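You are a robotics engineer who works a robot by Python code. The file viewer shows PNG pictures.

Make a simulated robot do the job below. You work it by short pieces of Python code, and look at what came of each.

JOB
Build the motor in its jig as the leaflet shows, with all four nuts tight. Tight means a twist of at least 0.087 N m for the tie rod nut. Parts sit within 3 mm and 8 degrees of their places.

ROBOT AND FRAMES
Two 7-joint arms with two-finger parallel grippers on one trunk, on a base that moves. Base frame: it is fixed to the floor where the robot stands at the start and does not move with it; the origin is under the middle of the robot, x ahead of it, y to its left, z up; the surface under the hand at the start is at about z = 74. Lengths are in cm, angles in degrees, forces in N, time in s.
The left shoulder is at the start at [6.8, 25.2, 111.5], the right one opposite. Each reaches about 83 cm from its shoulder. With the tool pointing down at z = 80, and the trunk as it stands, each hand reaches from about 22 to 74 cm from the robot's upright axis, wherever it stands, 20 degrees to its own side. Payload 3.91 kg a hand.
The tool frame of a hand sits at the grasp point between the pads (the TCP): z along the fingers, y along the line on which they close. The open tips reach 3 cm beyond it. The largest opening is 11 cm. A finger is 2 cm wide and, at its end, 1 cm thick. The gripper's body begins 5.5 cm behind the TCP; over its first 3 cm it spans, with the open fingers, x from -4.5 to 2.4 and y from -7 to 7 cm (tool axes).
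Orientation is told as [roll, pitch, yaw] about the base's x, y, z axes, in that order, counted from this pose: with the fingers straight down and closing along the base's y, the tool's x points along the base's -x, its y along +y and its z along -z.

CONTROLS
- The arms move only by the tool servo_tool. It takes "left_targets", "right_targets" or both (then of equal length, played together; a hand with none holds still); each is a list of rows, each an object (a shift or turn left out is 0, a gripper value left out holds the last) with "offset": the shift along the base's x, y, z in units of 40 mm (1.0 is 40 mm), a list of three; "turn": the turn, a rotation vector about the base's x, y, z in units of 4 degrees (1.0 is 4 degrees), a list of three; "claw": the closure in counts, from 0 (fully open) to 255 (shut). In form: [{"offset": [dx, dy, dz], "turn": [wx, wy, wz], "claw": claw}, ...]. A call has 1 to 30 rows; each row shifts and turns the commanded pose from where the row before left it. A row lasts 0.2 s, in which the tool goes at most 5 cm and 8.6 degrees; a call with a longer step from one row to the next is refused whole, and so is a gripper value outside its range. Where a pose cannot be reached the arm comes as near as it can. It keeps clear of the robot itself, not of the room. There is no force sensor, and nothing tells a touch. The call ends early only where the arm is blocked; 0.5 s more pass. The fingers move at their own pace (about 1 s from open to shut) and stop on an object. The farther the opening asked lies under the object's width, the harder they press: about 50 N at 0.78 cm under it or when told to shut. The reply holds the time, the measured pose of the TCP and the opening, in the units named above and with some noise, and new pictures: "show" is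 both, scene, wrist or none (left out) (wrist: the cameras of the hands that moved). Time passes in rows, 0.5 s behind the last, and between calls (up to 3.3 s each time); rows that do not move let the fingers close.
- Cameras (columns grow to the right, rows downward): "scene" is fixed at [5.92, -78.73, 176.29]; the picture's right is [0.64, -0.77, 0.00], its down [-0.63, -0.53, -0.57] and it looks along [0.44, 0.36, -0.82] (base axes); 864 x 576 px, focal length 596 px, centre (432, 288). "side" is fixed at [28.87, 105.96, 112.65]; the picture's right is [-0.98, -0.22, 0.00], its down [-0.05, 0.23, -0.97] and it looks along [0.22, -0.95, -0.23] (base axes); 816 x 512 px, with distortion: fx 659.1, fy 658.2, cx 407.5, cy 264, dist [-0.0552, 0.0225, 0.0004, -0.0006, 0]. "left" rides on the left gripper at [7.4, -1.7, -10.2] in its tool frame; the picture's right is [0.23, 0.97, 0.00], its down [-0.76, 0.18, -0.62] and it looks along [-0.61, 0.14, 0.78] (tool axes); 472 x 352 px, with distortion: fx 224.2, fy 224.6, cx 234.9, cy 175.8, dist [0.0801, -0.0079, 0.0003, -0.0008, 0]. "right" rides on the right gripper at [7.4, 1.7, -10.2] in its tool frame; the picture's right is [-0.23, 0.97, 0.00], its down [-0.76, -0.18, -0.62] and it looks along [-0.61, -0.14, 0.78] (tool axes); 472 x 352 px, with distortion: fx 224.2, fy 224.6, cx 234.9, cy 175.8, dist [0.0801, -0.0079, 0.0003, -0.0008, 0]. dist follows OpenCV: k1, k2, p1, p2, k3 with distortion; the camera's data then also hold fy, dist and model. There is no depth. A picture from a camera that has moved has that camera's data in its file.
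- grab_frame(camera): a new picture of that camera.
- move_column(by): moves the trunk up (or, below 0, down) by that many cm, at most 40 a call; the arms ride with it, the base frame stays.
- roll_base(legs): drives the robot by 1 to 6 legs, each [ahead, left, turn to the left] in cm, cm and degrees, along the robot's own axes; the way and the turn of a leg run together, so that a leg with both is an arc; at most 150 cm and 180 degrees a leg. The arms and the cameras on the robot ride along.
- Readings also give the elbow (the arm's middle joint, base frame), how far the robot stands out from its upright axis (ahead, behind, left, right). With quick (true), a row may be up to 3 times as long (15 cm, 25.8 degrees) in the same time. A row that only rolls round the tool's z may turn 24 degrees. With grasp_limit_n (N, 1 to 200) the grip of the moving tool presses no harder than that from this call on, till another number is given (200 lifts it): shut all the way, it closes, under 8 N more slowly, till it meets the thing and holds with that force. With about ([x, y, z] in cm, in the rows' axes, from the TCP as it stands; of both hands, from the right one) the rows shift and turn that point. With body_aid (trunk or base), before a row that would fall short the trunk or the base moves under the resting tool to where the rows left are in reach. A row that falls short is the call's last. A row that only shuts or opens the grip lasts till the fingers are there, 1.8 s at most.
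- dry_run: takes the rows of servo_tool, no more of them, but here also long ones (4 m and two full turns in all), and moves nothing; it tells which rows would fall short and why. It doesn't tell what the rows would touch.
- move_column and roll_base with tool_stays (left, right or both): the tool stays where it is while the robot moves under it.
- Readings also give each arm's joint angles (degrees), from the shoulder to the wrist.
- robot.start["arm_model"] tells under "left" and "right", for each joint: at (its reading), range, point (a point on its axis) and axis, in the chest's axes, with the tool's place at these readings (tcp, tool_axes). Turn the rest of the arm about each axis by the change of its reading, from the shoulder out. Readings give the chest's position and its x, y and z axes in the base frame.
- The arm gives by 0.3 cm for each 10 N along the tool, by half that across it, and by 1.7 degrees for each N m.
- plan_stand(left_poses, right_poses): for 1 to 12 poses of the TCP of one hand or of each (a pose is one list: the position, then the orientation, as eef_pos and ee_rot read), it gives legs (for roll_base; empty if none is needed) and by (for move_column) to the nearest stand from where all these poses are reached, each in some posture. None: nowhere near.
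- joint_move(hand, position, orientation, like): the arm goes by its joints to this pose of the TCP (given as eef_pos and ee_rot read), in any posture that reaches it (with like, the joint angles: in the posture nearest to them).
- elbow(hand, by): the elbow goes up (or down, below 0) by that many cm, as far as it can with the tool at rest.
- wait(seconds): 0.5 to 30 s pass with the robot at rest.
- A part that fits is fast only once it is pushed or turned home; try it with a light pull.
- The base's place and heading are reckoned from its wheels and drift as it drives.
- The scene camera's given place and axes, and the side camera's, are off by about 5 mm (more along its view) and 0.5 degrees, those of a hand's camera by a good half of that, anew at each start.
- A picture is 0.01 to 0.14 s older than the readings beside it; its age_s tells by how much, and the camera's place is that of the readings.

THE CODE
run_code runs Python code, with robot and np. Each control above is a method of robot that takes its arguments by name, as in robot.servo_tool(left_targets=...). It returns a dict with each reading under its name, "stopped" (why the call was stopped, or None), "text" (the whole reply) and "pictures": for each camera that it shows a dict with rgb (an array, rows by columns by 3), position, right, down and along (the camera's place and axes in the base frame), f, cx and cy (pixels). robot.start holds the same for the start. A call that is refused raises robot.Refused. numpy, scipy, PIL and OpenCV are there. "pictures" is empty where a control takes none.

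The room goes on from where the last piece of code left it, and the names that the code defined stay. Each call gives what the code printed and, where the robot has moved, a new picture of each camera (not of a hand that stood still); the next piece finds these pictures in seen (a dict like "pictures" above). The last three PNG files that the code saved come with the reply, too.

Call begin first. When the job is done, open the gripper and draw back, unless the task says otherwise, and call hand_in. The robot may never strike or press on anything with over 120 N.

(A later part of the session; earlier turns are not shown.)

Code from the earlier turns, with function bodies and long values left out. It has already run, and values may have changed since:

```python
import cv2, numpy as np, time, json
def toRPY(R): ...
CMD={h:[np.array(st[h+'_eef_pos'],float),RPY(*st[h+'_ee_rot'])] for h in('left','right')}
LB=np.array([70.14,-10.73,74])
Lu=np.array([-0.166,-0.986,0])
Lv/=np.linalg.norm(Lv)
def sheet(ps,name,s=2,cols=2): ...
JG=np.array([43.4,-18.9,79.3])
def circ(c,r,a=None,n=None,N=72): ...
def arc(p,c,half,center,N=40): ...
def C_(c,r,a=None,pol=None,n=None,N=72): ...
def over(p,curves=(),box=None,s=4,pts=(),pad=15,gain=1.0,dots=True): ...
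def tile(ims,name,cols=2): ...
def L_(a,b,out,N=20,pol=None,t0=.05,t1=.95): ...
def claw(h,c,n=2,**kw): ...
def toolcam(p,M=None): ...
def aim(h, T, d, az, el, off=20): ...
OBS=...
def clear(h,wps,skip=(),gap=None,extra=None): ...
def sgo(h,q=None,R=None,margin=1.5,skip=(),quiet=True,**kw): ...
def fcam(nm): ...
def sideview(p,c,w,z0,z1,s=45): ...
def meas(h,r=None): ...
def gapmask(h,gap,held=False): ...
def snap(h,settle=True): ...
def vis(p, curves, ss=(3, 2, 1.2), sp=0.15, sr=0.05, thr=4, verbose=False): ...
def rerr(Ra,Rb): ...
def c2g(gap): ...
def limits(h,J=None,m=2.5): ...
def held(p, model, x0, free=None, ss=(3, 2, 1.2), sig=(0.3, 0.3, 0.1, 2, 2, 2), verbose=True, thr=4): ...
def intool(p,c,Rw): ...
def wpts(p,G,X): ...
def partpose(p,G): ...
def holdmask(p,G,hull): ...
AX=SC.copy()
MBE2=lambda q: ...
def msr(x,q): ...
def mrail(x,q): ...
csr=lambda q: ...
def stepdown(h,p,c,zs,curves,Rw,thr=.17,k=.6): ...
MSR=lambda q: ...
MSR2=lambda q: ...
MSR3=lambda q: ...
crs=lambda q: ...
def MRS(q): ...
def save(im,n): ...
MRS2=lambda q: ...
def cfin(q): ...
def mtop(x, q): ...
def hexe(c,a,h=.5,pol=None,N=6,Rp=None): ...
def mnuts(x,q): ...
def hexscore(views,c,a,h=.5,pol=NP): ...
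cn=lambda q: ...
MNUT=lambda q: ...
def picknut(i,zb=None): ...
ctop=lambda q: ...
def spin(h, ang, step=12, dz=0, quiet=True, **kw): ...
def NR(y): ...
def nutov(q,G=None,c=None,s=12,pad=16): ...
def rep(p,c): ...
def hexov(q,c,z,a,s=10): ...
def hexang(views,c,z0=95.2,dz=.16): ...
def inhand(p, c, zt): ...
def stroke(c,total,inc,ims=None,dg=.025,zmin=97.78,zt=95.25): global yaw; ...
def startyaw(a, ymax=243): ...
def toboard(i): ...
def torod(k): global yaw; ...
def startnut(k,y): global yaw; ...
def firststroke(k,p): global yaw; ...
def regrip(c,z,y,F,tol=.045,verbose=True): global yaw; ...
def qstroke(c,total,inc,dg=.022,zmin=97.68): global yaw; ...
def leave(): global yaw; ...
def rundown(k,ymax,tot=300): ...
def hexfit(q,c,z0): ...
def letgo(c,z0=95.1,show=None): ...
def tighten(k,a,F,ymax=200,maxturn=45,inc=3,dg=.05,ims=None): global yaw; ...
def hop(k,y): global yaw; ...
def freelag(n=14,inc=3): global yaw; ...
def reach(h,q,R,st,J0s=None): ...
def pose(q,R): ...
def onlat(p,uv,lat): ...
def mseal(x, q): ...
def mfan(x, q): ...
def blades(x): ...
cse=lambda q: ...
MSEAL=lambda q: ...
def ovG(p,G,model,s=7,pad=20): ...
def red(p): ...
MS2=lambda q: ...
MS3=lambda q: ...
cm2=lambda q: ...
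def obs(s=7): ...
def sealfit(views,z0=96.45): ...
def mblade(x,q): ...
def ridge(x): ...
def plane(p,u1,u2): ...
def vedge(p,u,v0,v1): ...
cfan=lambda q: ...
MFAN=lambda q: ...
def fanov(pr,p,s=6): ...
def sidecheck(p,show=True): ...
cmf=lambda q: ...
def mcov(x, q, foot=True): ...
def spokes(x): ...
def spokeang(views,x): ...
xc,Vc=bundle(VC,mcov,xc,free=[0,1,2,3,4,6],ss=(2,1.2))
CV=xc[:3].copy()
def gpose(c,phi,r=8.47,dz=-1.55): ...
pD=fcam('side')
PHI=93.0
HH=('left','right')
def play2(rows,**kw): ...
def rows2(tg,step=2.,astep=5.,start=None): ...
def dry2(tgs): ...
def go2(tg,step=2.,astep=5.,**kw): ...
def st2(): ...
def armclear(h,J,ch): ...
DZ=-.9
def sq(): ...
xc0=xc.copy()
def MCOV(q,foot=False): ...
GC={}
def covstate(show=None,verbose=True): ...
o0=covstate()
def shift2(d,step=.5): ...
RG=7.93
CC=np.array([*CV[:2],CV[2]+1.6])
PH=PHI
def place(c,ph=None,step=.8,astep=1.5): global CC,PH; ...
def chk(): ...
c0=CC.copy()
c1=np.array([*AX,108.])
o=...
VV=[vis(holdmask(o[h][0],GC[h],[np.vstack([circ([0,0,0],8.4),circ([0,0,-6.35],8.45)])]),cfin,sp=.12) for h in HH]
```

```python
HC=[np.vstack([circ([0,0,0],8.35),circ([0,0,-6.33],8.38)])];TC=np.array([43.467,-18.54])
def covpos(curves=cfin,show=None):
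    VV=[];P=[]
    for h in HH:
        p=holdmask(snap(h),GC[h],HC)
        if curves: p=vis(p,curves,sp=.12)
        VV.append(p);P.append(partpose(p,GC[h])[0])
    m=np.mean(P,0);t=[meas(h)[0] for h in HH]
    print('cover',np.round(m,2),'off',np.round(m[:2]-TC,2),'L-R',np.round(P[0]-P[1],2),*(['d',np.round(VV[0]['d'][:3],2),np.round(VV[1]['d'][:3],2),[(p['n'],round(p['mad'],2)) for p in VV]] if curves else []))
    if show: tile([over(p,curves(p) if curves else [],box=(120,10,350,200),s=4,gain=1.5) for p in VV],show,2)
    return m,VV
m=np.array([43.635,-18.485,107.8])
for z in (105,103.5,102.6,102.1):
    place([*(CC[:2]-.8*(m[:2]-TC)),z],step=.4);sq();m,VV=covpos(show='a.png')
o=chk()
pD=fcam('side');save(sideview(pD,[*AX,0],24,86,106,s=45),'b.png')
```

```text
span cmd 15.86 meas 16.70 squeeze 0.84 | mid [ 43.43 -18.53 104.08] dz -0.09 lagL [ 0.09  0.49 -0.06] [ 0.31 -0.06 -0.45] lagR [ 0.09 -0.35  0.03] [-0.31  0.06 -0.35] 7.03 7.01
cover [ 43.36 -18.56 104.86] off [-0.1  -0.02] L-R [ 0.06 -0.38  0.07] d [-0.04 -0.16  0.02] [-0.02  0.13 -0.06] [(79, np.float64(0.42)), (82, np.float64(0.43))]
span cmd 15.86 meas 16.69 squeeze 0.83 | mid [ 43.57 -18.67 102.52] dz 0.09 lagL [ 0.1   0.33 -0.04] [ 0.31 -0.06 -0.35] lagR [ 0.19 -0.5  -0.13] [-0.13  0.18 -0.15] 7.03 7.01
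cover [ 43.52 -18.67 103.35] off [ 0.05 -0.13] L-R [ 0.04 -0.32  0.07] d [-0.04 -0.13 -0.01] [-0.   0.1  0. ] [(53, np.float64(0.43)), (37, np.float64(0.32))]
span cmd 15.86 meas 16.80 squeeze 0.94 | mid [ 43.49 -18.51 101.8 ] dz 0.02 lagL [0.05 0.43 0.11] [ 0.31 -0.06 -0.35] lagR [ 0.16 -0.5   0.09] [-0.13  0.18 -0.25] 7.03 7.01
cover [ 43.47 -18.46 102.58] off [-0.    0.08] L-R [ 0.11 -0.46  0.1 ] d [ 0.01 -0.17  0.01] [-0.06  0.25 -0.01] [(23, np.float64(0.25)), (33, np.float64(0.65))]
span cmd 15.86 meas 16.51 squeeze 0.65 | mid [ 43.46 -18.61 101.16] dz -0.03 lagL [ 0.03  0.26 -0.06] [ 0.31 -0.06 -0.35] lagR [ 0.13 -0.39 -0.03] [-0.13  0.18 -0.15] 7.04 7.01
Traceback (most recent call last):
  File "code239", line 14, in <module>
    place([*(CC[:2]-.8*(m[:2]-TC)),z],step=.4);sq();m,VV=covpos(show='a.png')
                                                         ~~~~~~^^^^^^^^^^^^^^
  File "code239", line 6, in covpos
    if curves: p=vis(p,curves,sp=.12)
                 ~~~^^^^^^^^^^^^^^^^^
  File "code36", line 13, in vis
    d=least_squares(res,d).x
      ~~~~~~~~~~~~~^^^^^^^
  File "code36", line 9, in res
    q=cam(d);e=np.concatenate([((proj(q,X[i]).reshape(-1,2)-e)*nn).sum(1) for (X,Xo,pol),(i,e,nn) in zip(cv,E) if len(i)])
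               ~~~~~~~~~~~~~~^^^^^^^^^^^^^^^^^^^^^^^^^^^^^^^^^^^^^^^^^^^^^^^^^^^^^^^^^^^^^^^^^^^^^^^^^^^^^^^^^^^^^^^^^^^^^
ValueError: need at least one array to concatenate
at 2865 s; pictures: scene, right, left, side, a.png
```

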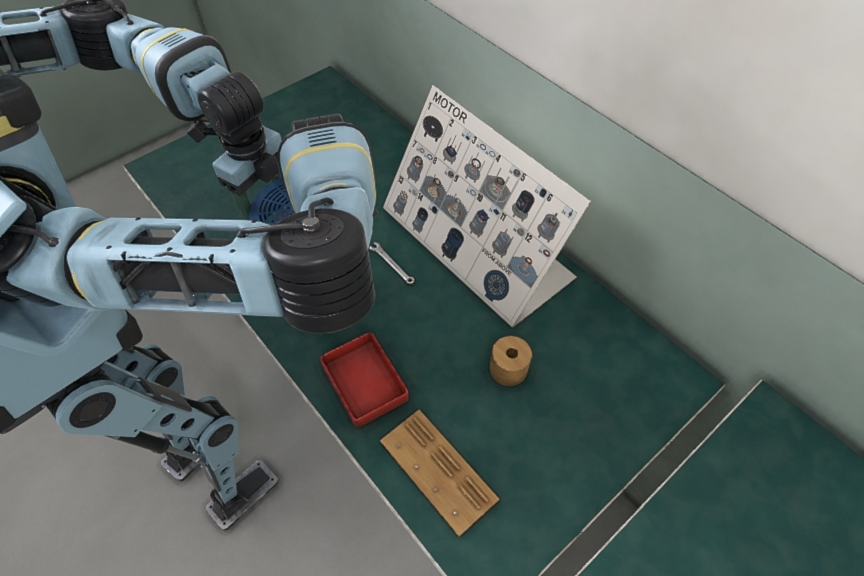

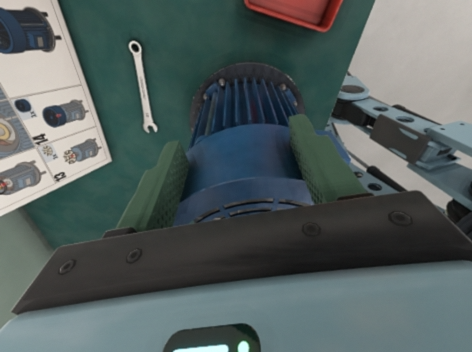

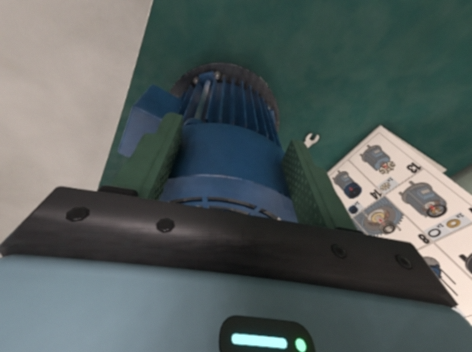

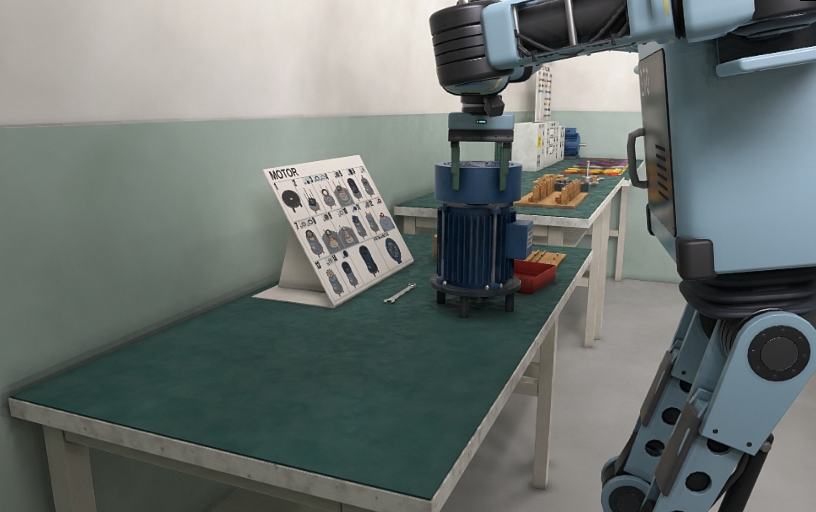

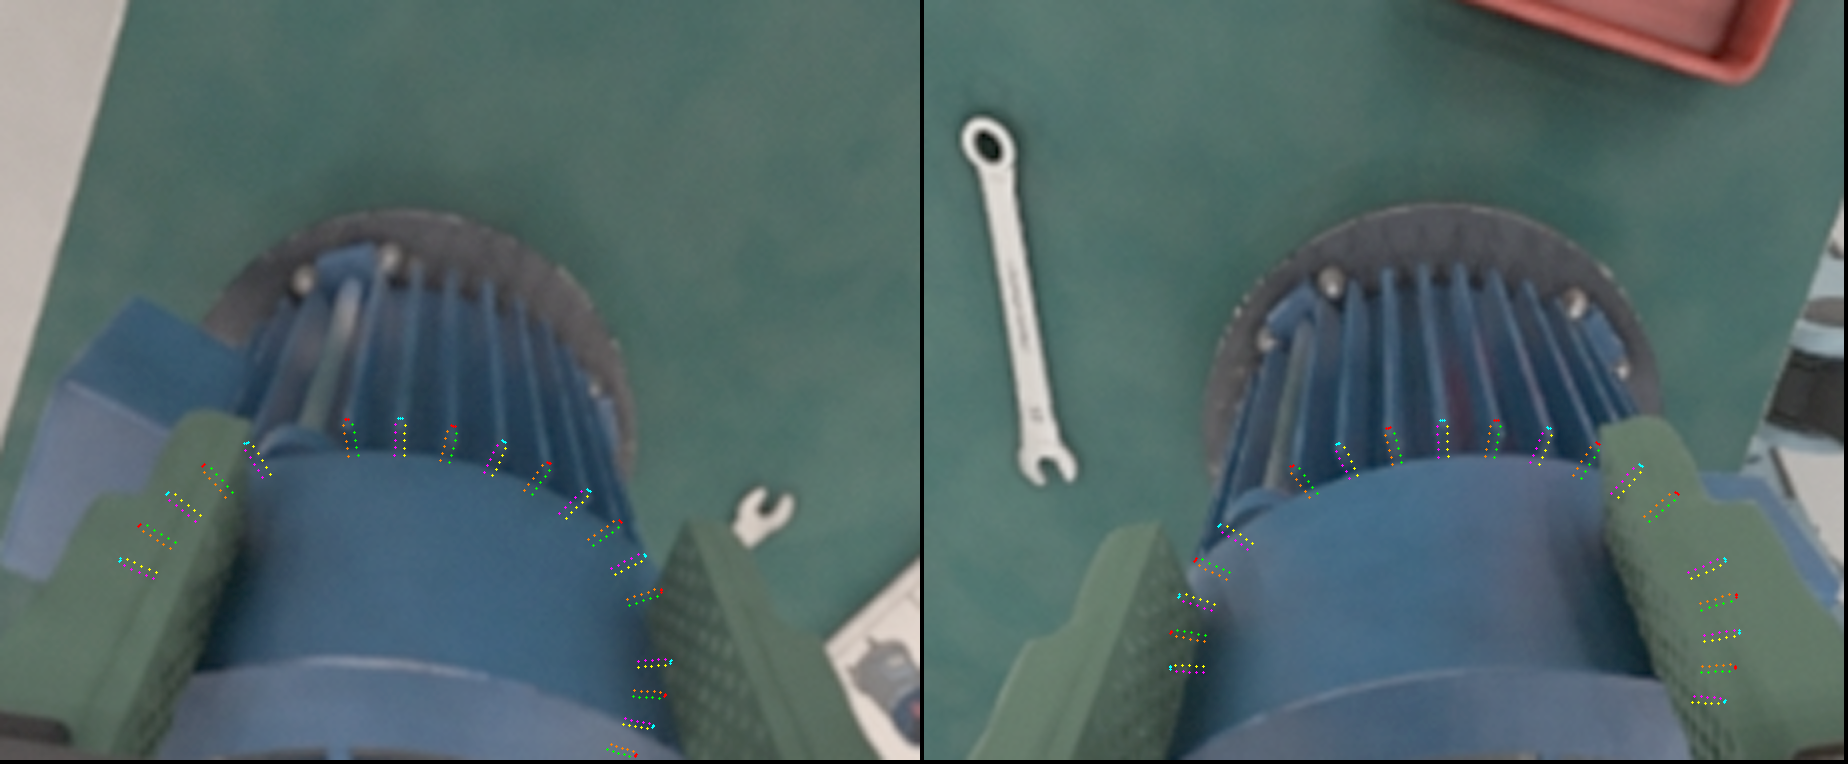

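```python
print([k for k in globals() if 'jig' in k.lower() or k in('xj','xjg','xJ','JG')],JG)
def sideoff(z0,z1,zc0,zc1,show=None):
    pD=fcam('side');im=sideview(pD,[*AX,0],24,84,106,s=45)
    if show: save(im,show)
    g=im.astype(np.float32)@np.array([-.6,-.1,.7]);out=[]
    def edge(za,zb,u0,u1,sg):
        pr=g[int((106-zb)*45):int((106-za)*45)].mean(0);d=np.gradient(cv2.GaussianBlur(pr[None],(0,0),4)[0])*sg;i0,i1=int((u0+12)*45),int((u1+12)*45);i=i0+d[i0:i1].argmax();return i/45-12
    for za,zb in ((zc0,zc0+1.2),(zc1-1.2,zc1)): a,b_=edge(za,zb,-9.5,-7.3,1),edge(za,zb,7.3,9.5,-1);out.append((round(a,2),round(b_,2),round((a+b_)/2,2)))
    a,b_=edge(z0,z1,-9,-6.5,1),edge(z0,z1,6.5,9,-1);out.append((round(a,2),round(b_,2),round((a+b_)/2,2)))
    print('cover low, cover high, fins',out)
sideoff(91.8,93.0,96.2,101.2,'a.png')
m,VV=covpos(None);o=chk()
```

```text
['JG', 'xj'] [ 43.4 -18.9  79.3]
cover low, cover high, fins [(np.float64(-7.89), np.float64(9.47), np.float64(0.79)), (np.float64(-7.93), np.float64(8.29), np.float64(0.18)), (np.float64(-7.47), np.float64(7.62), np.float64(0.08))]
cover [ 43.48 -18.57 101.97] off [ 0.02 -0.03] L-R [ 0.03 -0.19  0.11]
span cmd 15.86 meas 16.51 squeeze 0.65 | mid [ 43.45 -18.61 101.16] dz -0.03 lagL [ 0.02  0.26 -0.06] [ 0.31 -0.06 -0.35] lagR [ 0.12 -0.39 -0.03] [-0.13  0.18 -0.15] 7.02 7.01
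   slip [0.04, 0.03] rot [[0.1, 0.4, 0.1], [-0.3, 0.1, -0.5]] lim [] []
at 2867 s; pictures: scene, side, a.png
```

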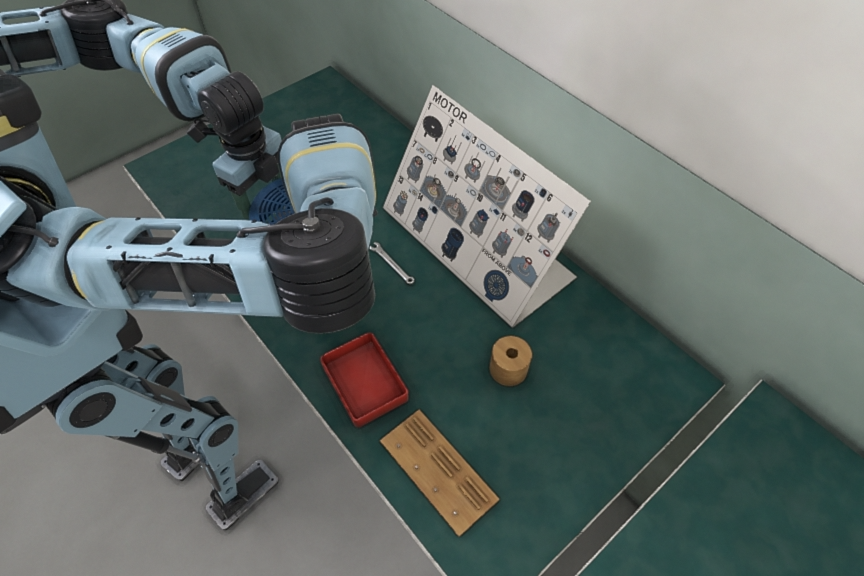

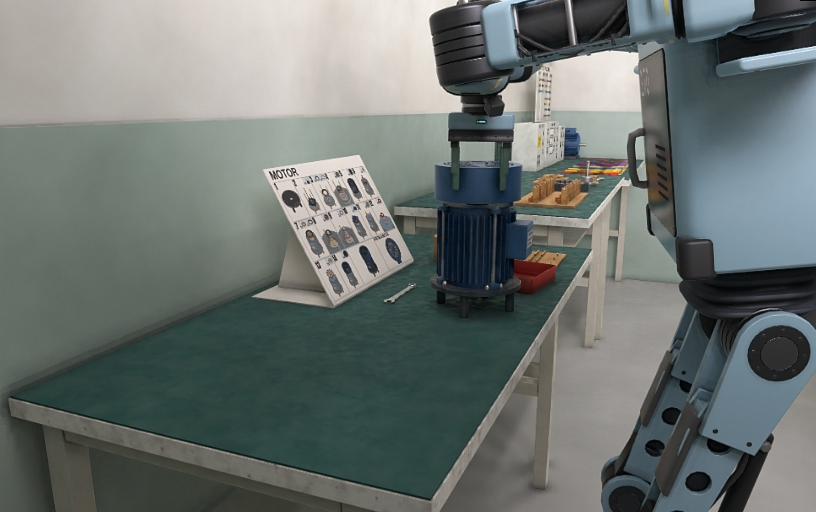

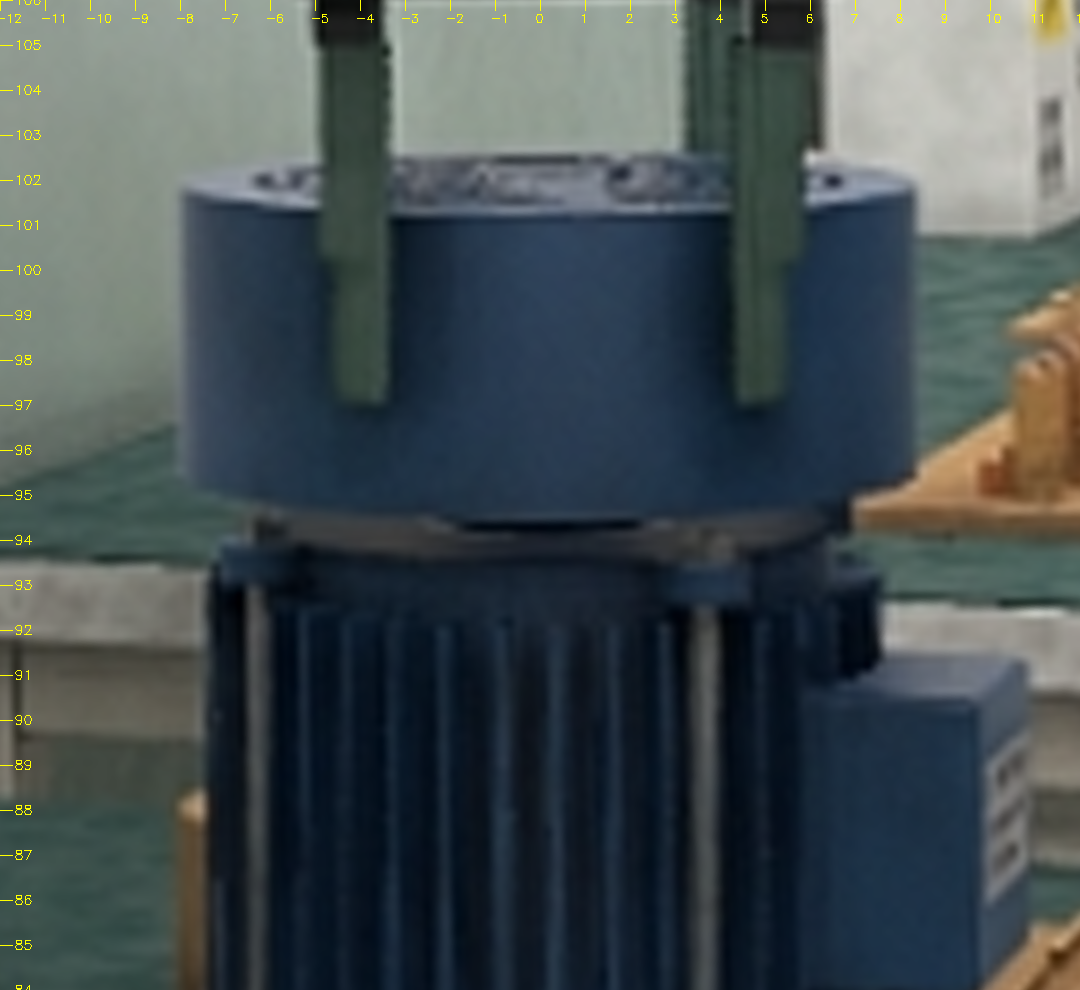

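```python
TM=np.array([43.535,-18.56])
def lowercov(zs,thr=.2):
    for z in zs:
        a,b_=meas('left')[0],meas('right')[0];e=(a+b_)[:2]/2-TM
        place([*(CC[:2]-.5*e*(abs(e)>.025)),z],step=.2);d,s=sq()
        lag=np.array([(meas(h)[0]-CMD[h][0])[2] for h in HH])
        o=covstate(verbose=False);sl=np.array([o[h][2][2]-o0[h][2][2] for h in HH]);print('    z %.2f slip'%z,np.round(sl,2))
        if lag.mean()>thr or lag.max()>thr+.12 or abs(sl).max()>.17: print('CONTACT');return True
    return False
hit=lowercov([101.7,101.35,101.1,100.9,100.7,100.5,100.3,100.1,99.9,99.7,99.5])
pD=fcam('side');save(sideview(pD,[*AX,0],24,84,106,s=45),'a.png')
```

```text
span cmd 15.86 meas 16.65 squeeze 0.79 | mid [ 43.41 -18.62 100.78] dz 0.00 lagL [ 0.01  0.3  -0.02] [ 0.31 -0.06 -0.35] lagR [-0.04 -0.5  -0.02] [-0.13  0.18 -0.25] 7.02 7.01
    z 101.70 slip [0.04 0.  ]
span cmd 15.86 meas 16.70 squeeze 0.84 | mid [ 43.51 -18.53 100.42] dz -0.02 lagL [-0.06  0.38 -0.04] [ 0.31 -0.06 -0.35] lagR [ 0.1  -0.44 -0.02] [-0.03  0.2  -0.15] 7.02 7.02
    z 101.35 slip [0.03 0.01]
span cmd 15.86 meas 16.55 squeeze 0.69 | mid [ 43.57 -18.59 100.04] dz 0.23 lagL [-0.04  0.24 -0.04] [ 0.41 -0.04 -0.35] lagR [ 0.12 -0.43 -0.27] [-0.04  0.3  -0.15] 7.02 7.02
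    z 101.10 slip [0.03 0.01]
span cmd 15.86 meas 16.64 squeeze 0.78 | mid [ 43.58 -18.52 100.01] dz 0.04 lagL [0.07 0.35 0.03] [ 0.31 -0.06 -0.35] lagR [ 0.07 -0.44 -0.01] [-0.14  0.28 -0.25] 7.02 7.02
    z 100.90 slip [0.04 0.03]
span cmd 15.86 meas 16.85 squeeze 0.99 | mid [ 43.59 -18.47  99.8 ] dz 0.06 lagL [-0.02  0.51  0.03] [ 0.31 -0.06 -0.25] lagR [ 0.23 -0.45 -0.03] [-0.23  0.17 -0.05] 7.02 7.02
    z 100.70 slip [ 0.03 -0.  ]
span cmd 15.86 meas 16.76 squeeze 0.90 | mid [ 43.54 -18.51  99.63] dz -0.14 lagL [ 0.02  0.48 -0.04] [ 0.21 -0.07 -0.35] lagR [ 0.15 -0.42  0.1 ] [-0.42  0.14 -0.25] 7.02 7.02
    z 100.50 slip [0.03 0.02]
span cmd 15.86 meas 16.78 squeeze 0.92 | mid [ 43.52 -18.58  99.54] dz -0.13 lagL [0.01 0.44 0.07] [ 0.21 -0.07 -0.35] lagR [ 0.13 -0.47  0.2 ] [-0.42  0.14 -0.25] 7.02 7.02
    z 100.30 slip [ 0.05 -0.  ]
span cmd 15.86 meas 16.79 squeeze 0.93 | mid [ 43.47 -18.6   99.18] dz -0.05 lagL [ 0.    0.44 -0.04] [ 0.01 -0.1  -0.55] lagR [ 0.04 -0.49  0.01] [-0.42  0.14 -0.35] 7.02 7.02
    z 100.10 slip [0.04 0.03]
span cmd 15.86 meas 16.67 squeeze 0.81 | mid [ 43.47 -18.61  99.04] dz -0.03 lagL [-0.    0.37  0.02] [ 0.13 -0.18 -0.55] lagR [ 0.04 -0.44  0.05] [-0.31  0.06 -0.35] 7.02 7.02
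    z 99.90 slip [0.05 0.02]
span cmd 15.86 meas 16.67 squeeze 0.81 | mid [ 43.47 -18.61  99.04] dz -0.03 lagL [-0.04  0.35  0.22] [ 0.03 -0.2  -0.55] lagR [ 0.01 -0.46  0.25] [-0.31  0.06 -0.35] 7.02 7.02
    z 99.70 slip [0.02 0.02]
CONTACT
at 2884 s; pictures: scene, right, left, side, a.png
```

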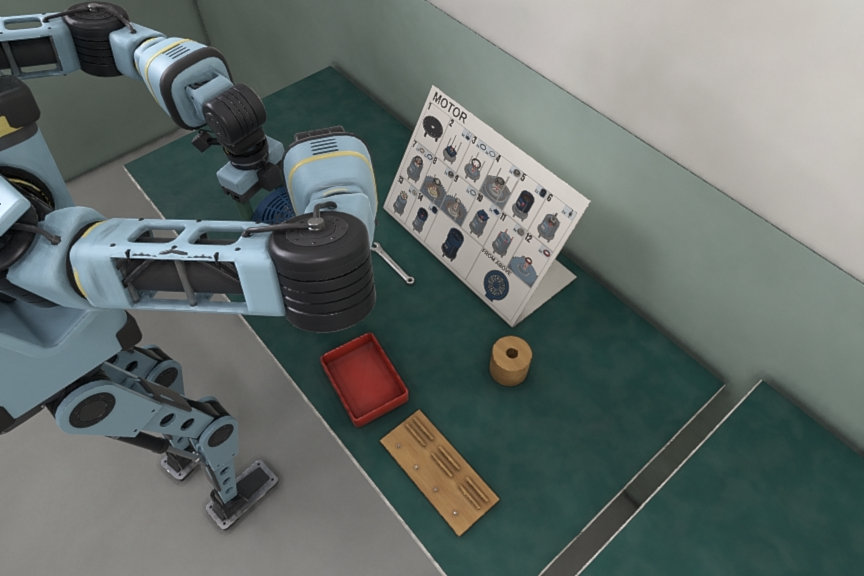

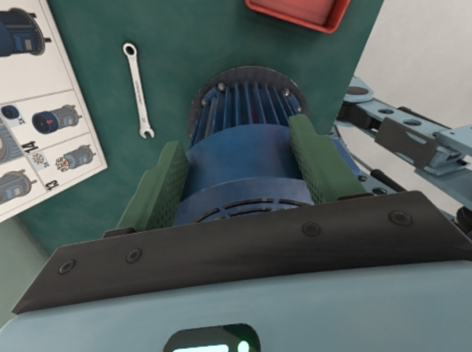

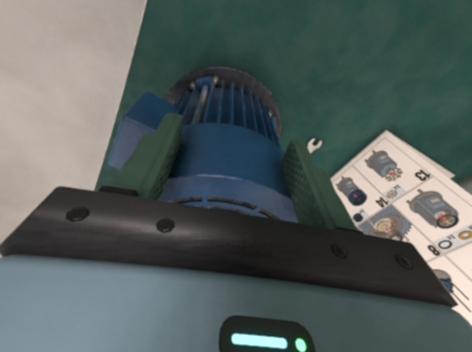

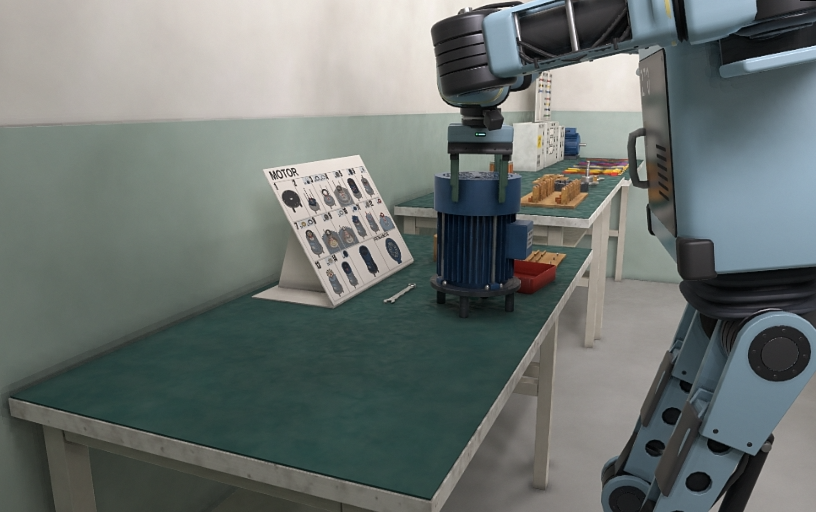

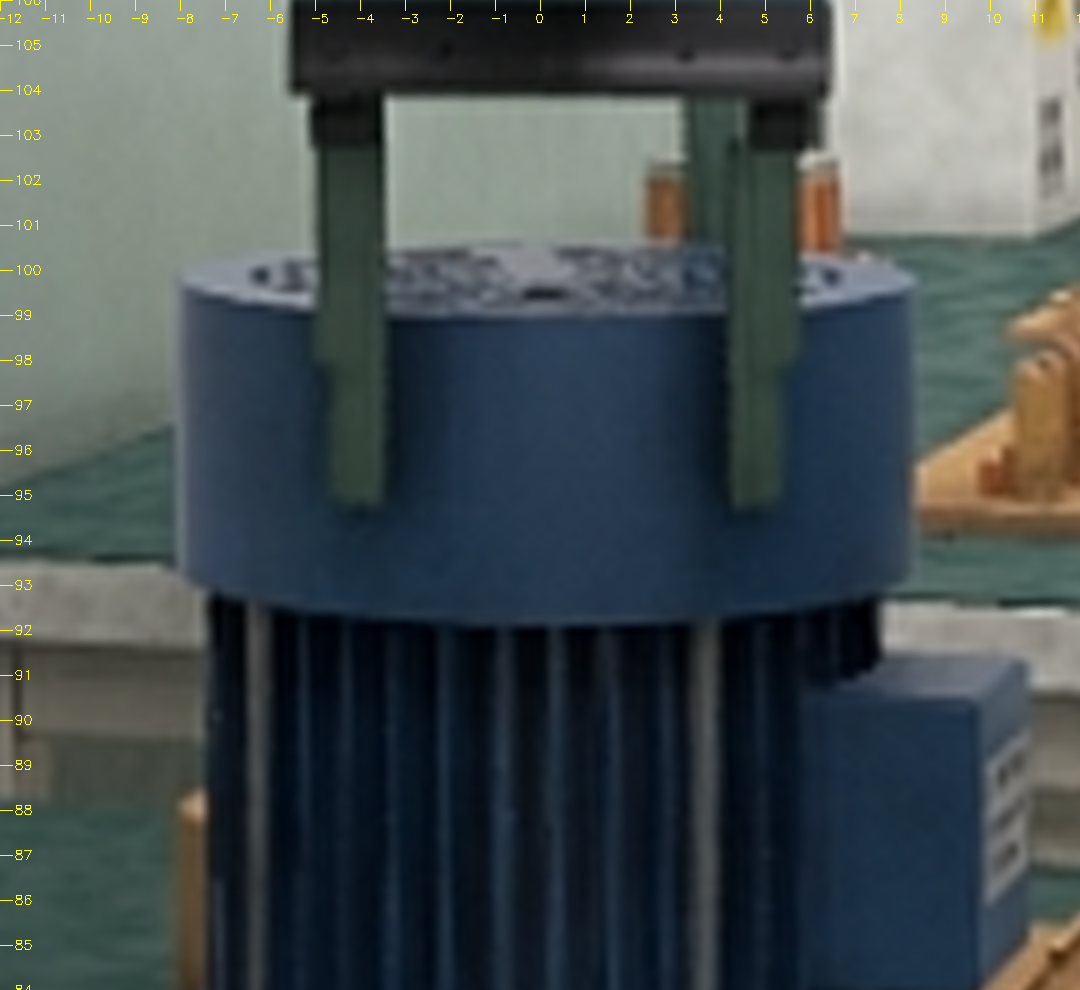

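```python
place([*CC[:2],99.45],step=.15);sq();o=covstate(verbose=False);print([round(float(o[h][2][2]-o0[h][2][2]),2) for h in HH])
place([*CC[:2],99.85],step=.15);sq()
for r_ in (8.15,8.4,8.8,9.8):
    RG=r_;place(CC,step=.2);sq()
place([*CC[:2],108],step=1.5);st2()
VV=[snap(h) for h in HH]
xk=xc.copy();xk[:2]=TC;xk[2]=99.85;xk[4]=93.53;xk[5]=-9.6
tile([over(p,mcov(xk,p)+[spokes(xk)],s=4,pad=20) for p in VV],'a.png',2)
pD=fcam('side');save(sideview(pD,[*AX,0],24,84,106,s=35),'b.png')
```

```text
span cmd 15.86 meas 16.64 squeeze 0.78 | mid [ 43.5  -18.58  98.92] dz 0.09 lagL [-0.09  0.34  0.42] [-0.08 -0.11 -0.55] lagR [ 0.12 -0.41  0.33] [-0.11  0.08 -0.25] 7.02 7.02
[-0.17, -0.26]
span cmd 15.86 meas 16.62 squeeze 0.76 | mid [ 43.5  -18.58  98.9 ] dz 0.06 lagL [-0.09  0.33 -0.02] [ 0.21 -0.07 -0.45] lagR [ 0.12 -0.4  -0.08] [-0.1  -0.01 -0.25] 7.02 7.03
span cmd 16.30 meas 16.63 squeeze 0.33 | mid [ 43.5  -18.58  98.91] dz 0.06 lagL [-0.06  0.12 -0.01] [ 0.13 -0.18 -0.45] lagR [ 0.09 -0.18 -0.07] [-0.11  0.08 -0.25] 7.02 7.03
span cmd 16.80 meas 16.85 squeeze 0.05 | mid [ 43.41 -18.51  99.04] dz 0.13 lagL [-0.18  0.05  0.16] [-0.35 -0.35 -0.25] lagR [0.02 0.03 0.03] [-0.01  0.1  -0.05] 6.99 7.0
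span cmd 17.60 meas 17.63 squeeze 0.03 | mid [ 43.5  -18.52  99.04] dz 0.01 lagL [-0.01  0.04  0.1 ] [-0.35 -0.35 -0.25] lagR [0.04 0.02 0.09] [0.05 0.31 0.05] 6.99 7.0
span cmd 19.60 meas 19.83 squeeze 0.23 | mid [ 43.45 -18.49  98.98] dz -0.15 lagL [-0.09  0.17 -0.04] [-0.35 -0.35 -0.25] lagR [ 0.02 -0.05  0.11] [0.05 0.31 0.05] 6.99 7.0
left [ 41.99  -8.89 107.28] lag [-0.06 -0.03  0.18] [-0.35 -0.35 -0.25] gap 6.99 [94.1, -9.0, -83.7, 85.6, 84.3, -96.4, 12.1] elbow [ 41.  22. 123.] c 16.2
right [ 44.94 -28.36 107.23] lag [ 0.02 -0.12  0.13] [0.05 0.31 0.05] gap 7.0 [122.9, 67.1, -116.8, 120.2, 95.9, -81.7, -47.8] elbow [ 23. -50. 130.] c 16.2
at 2892 s; pictures: scene, right, left, side, a.png, b.png
```

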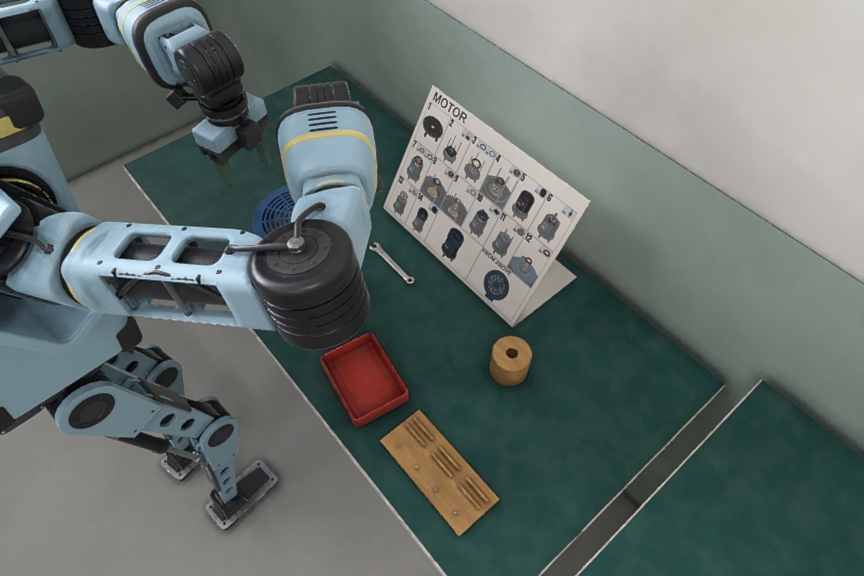

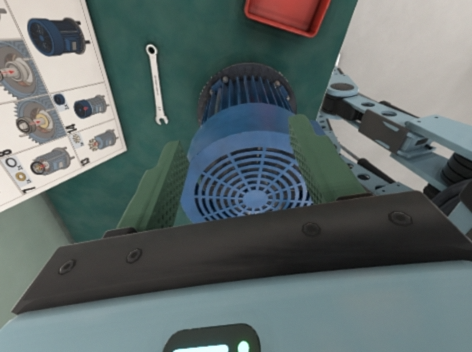

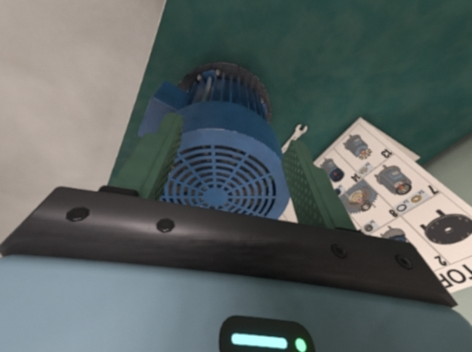

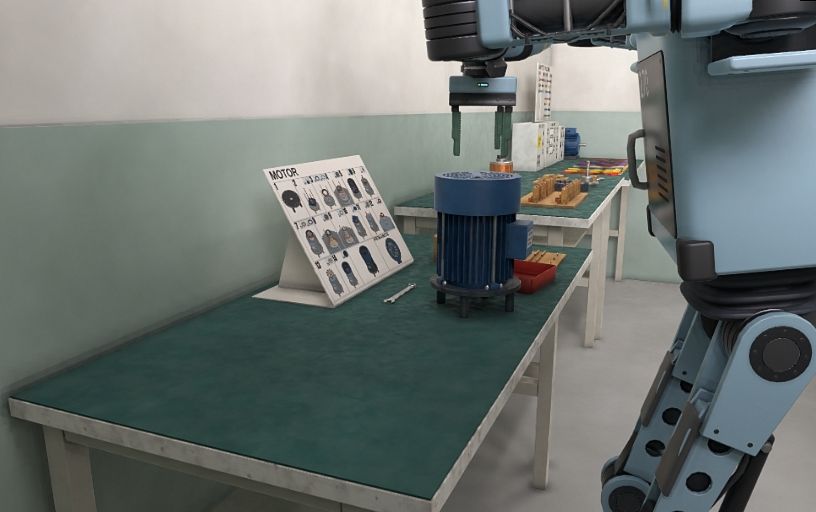

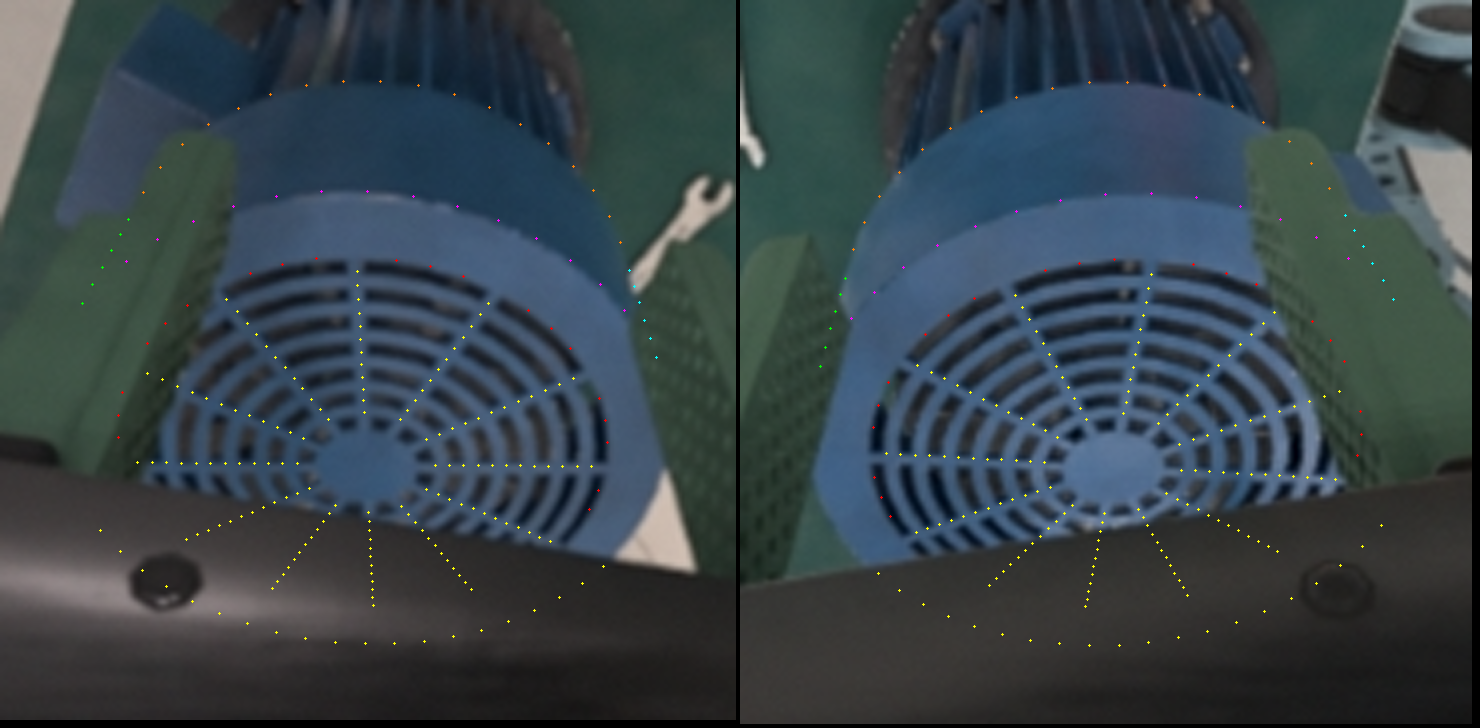

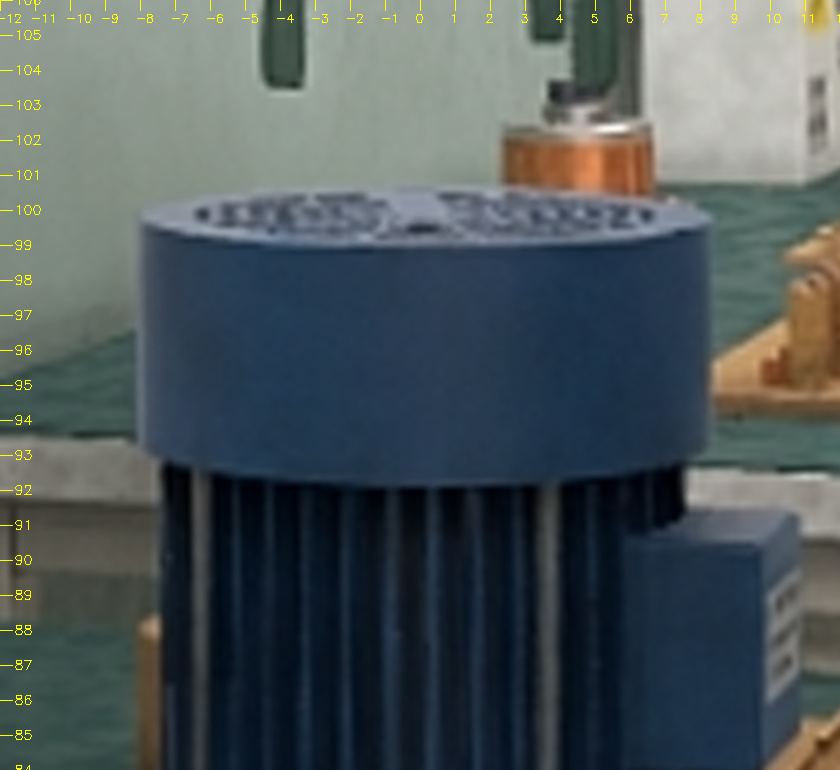

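```python
claw('left',c2g(2.0));claw('right',c2g(2.0))
def topose(z): return gpose([*TC,z],PH,r=7.9,dz=0)
print(dry2([topose(106),topose(102.5)]))
go2(topose(105),step=1.5);go2(topose(103.4),step=.5)
def zz(): return [round(float(meas(h)[0][2]),2) for h in HH],[round(float((meas(h)[0]-CMD[h][0])[2]),2) for h in HH]
print(zz())
for z in (103.1,102.9,102.7,102.5,102.3,102.15):
    go2(topose(z),step=.15);a_,l_=zz();print(z,a_,l_)
    if np.mean(l_)>.62: break
go2(topose(106),step=.8)
```

```text
every row is in reach
True
([103.57, 103.35], [0.17, -0.05])
103.1 [103.12, 103.26] [0.02, 0.16]
102.9 [102.97, 102.86] [0.07, -0.04]
102.7 [102.92, 102.86] [0.22, 0.16]
102.5 [102.92, 102.85] [0.42, 0.35]
102.3 [102.91, 102.85] [0.61, 0.55]
102.15 [102.91, 102.85] [0.76, 0.7]
at 2902 s; pictures: scene, right, left, side
```

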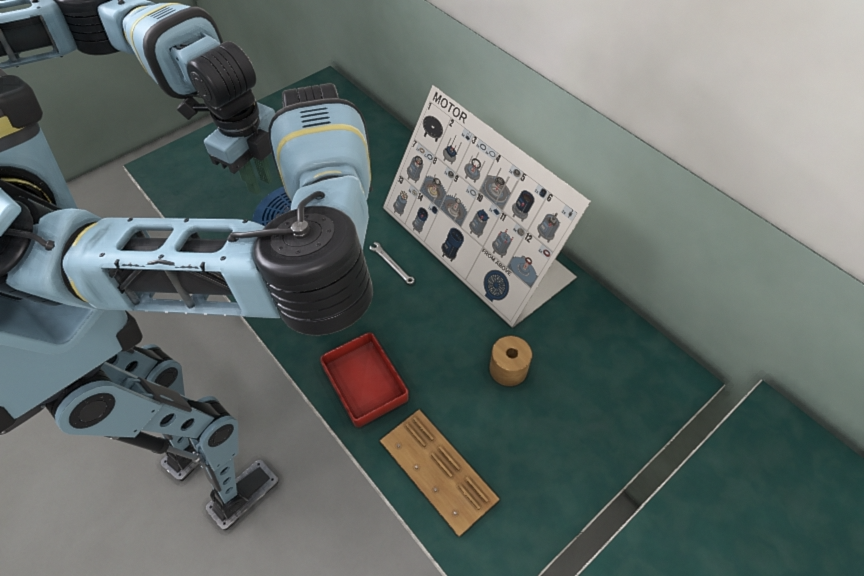

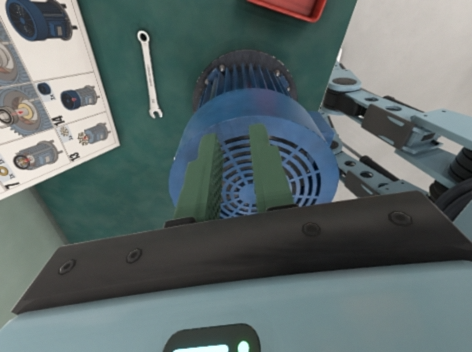

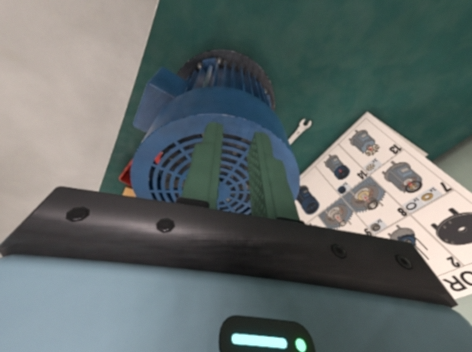

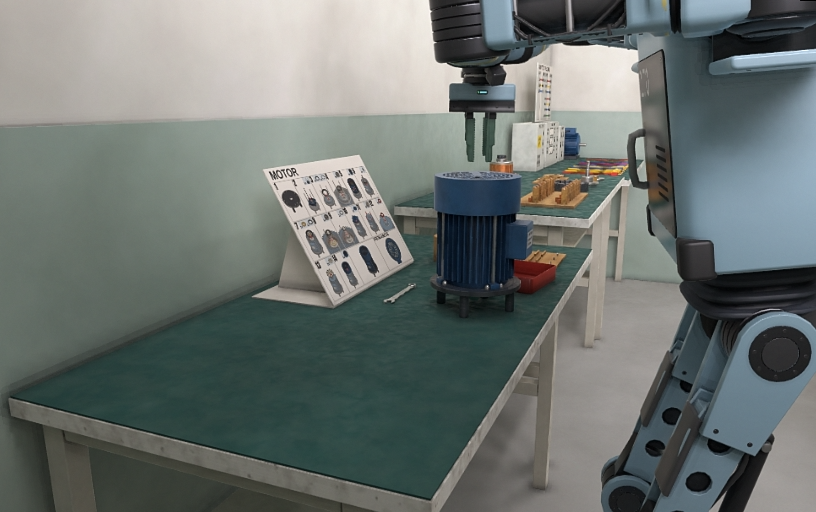

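```python
for k in ('cover','mfan','mshaft','rods'): OBS.pop(k,None)
OBS['motor']=('c',AX[0],AX[1],8.3,99.95)
go2(topose(109),step=2);claw('left',0);claw('right',0)
sgo('left',[46,12,110],NR(-70));sgo('left',[44,30,108],NR(-30))
VK=[]
for T,d,az,el in (([*AX,94],36,95,50),([*AX,93],36,60,45),([*AX,96],32,20,62),([*AX,92],36,120,35)):
    q,R=aim('right',T,d,az,el)
    try: sgo('right',q,R,margin=2);VK.append(snap('right'))
    except RuntimeError as e: print(az,el,np.round(q,1),e)
T=LB+23*Lu+5*Lv;VL=[]
sgo('right',[48,-42,108],NR(20))
for d,az,el in ((24,-5,42),(21,0,45)):
    q,R=aim('right',T,d,az,el);print(np.round(q,1),np.round(toRPY(R)))
    try:
        c_=clear('right',[(q,R)]);print(c_)
        if np.hypot(q[0]-AX[0],q[1]-AX[1])>20: pass
    except RuntimeError as e: print(e)
sheet(VK,'a.png')
```

```text
[ 62.4 -33.   88.8] [ -0. -28.  -5.]
(1.8, 'motor')
[ 65.1 -33.8  87. ] [  0. -25.   0.]
(3.1, 'leaflet')
at 2923 s; pictures: scene, right, left, side, a.png
```

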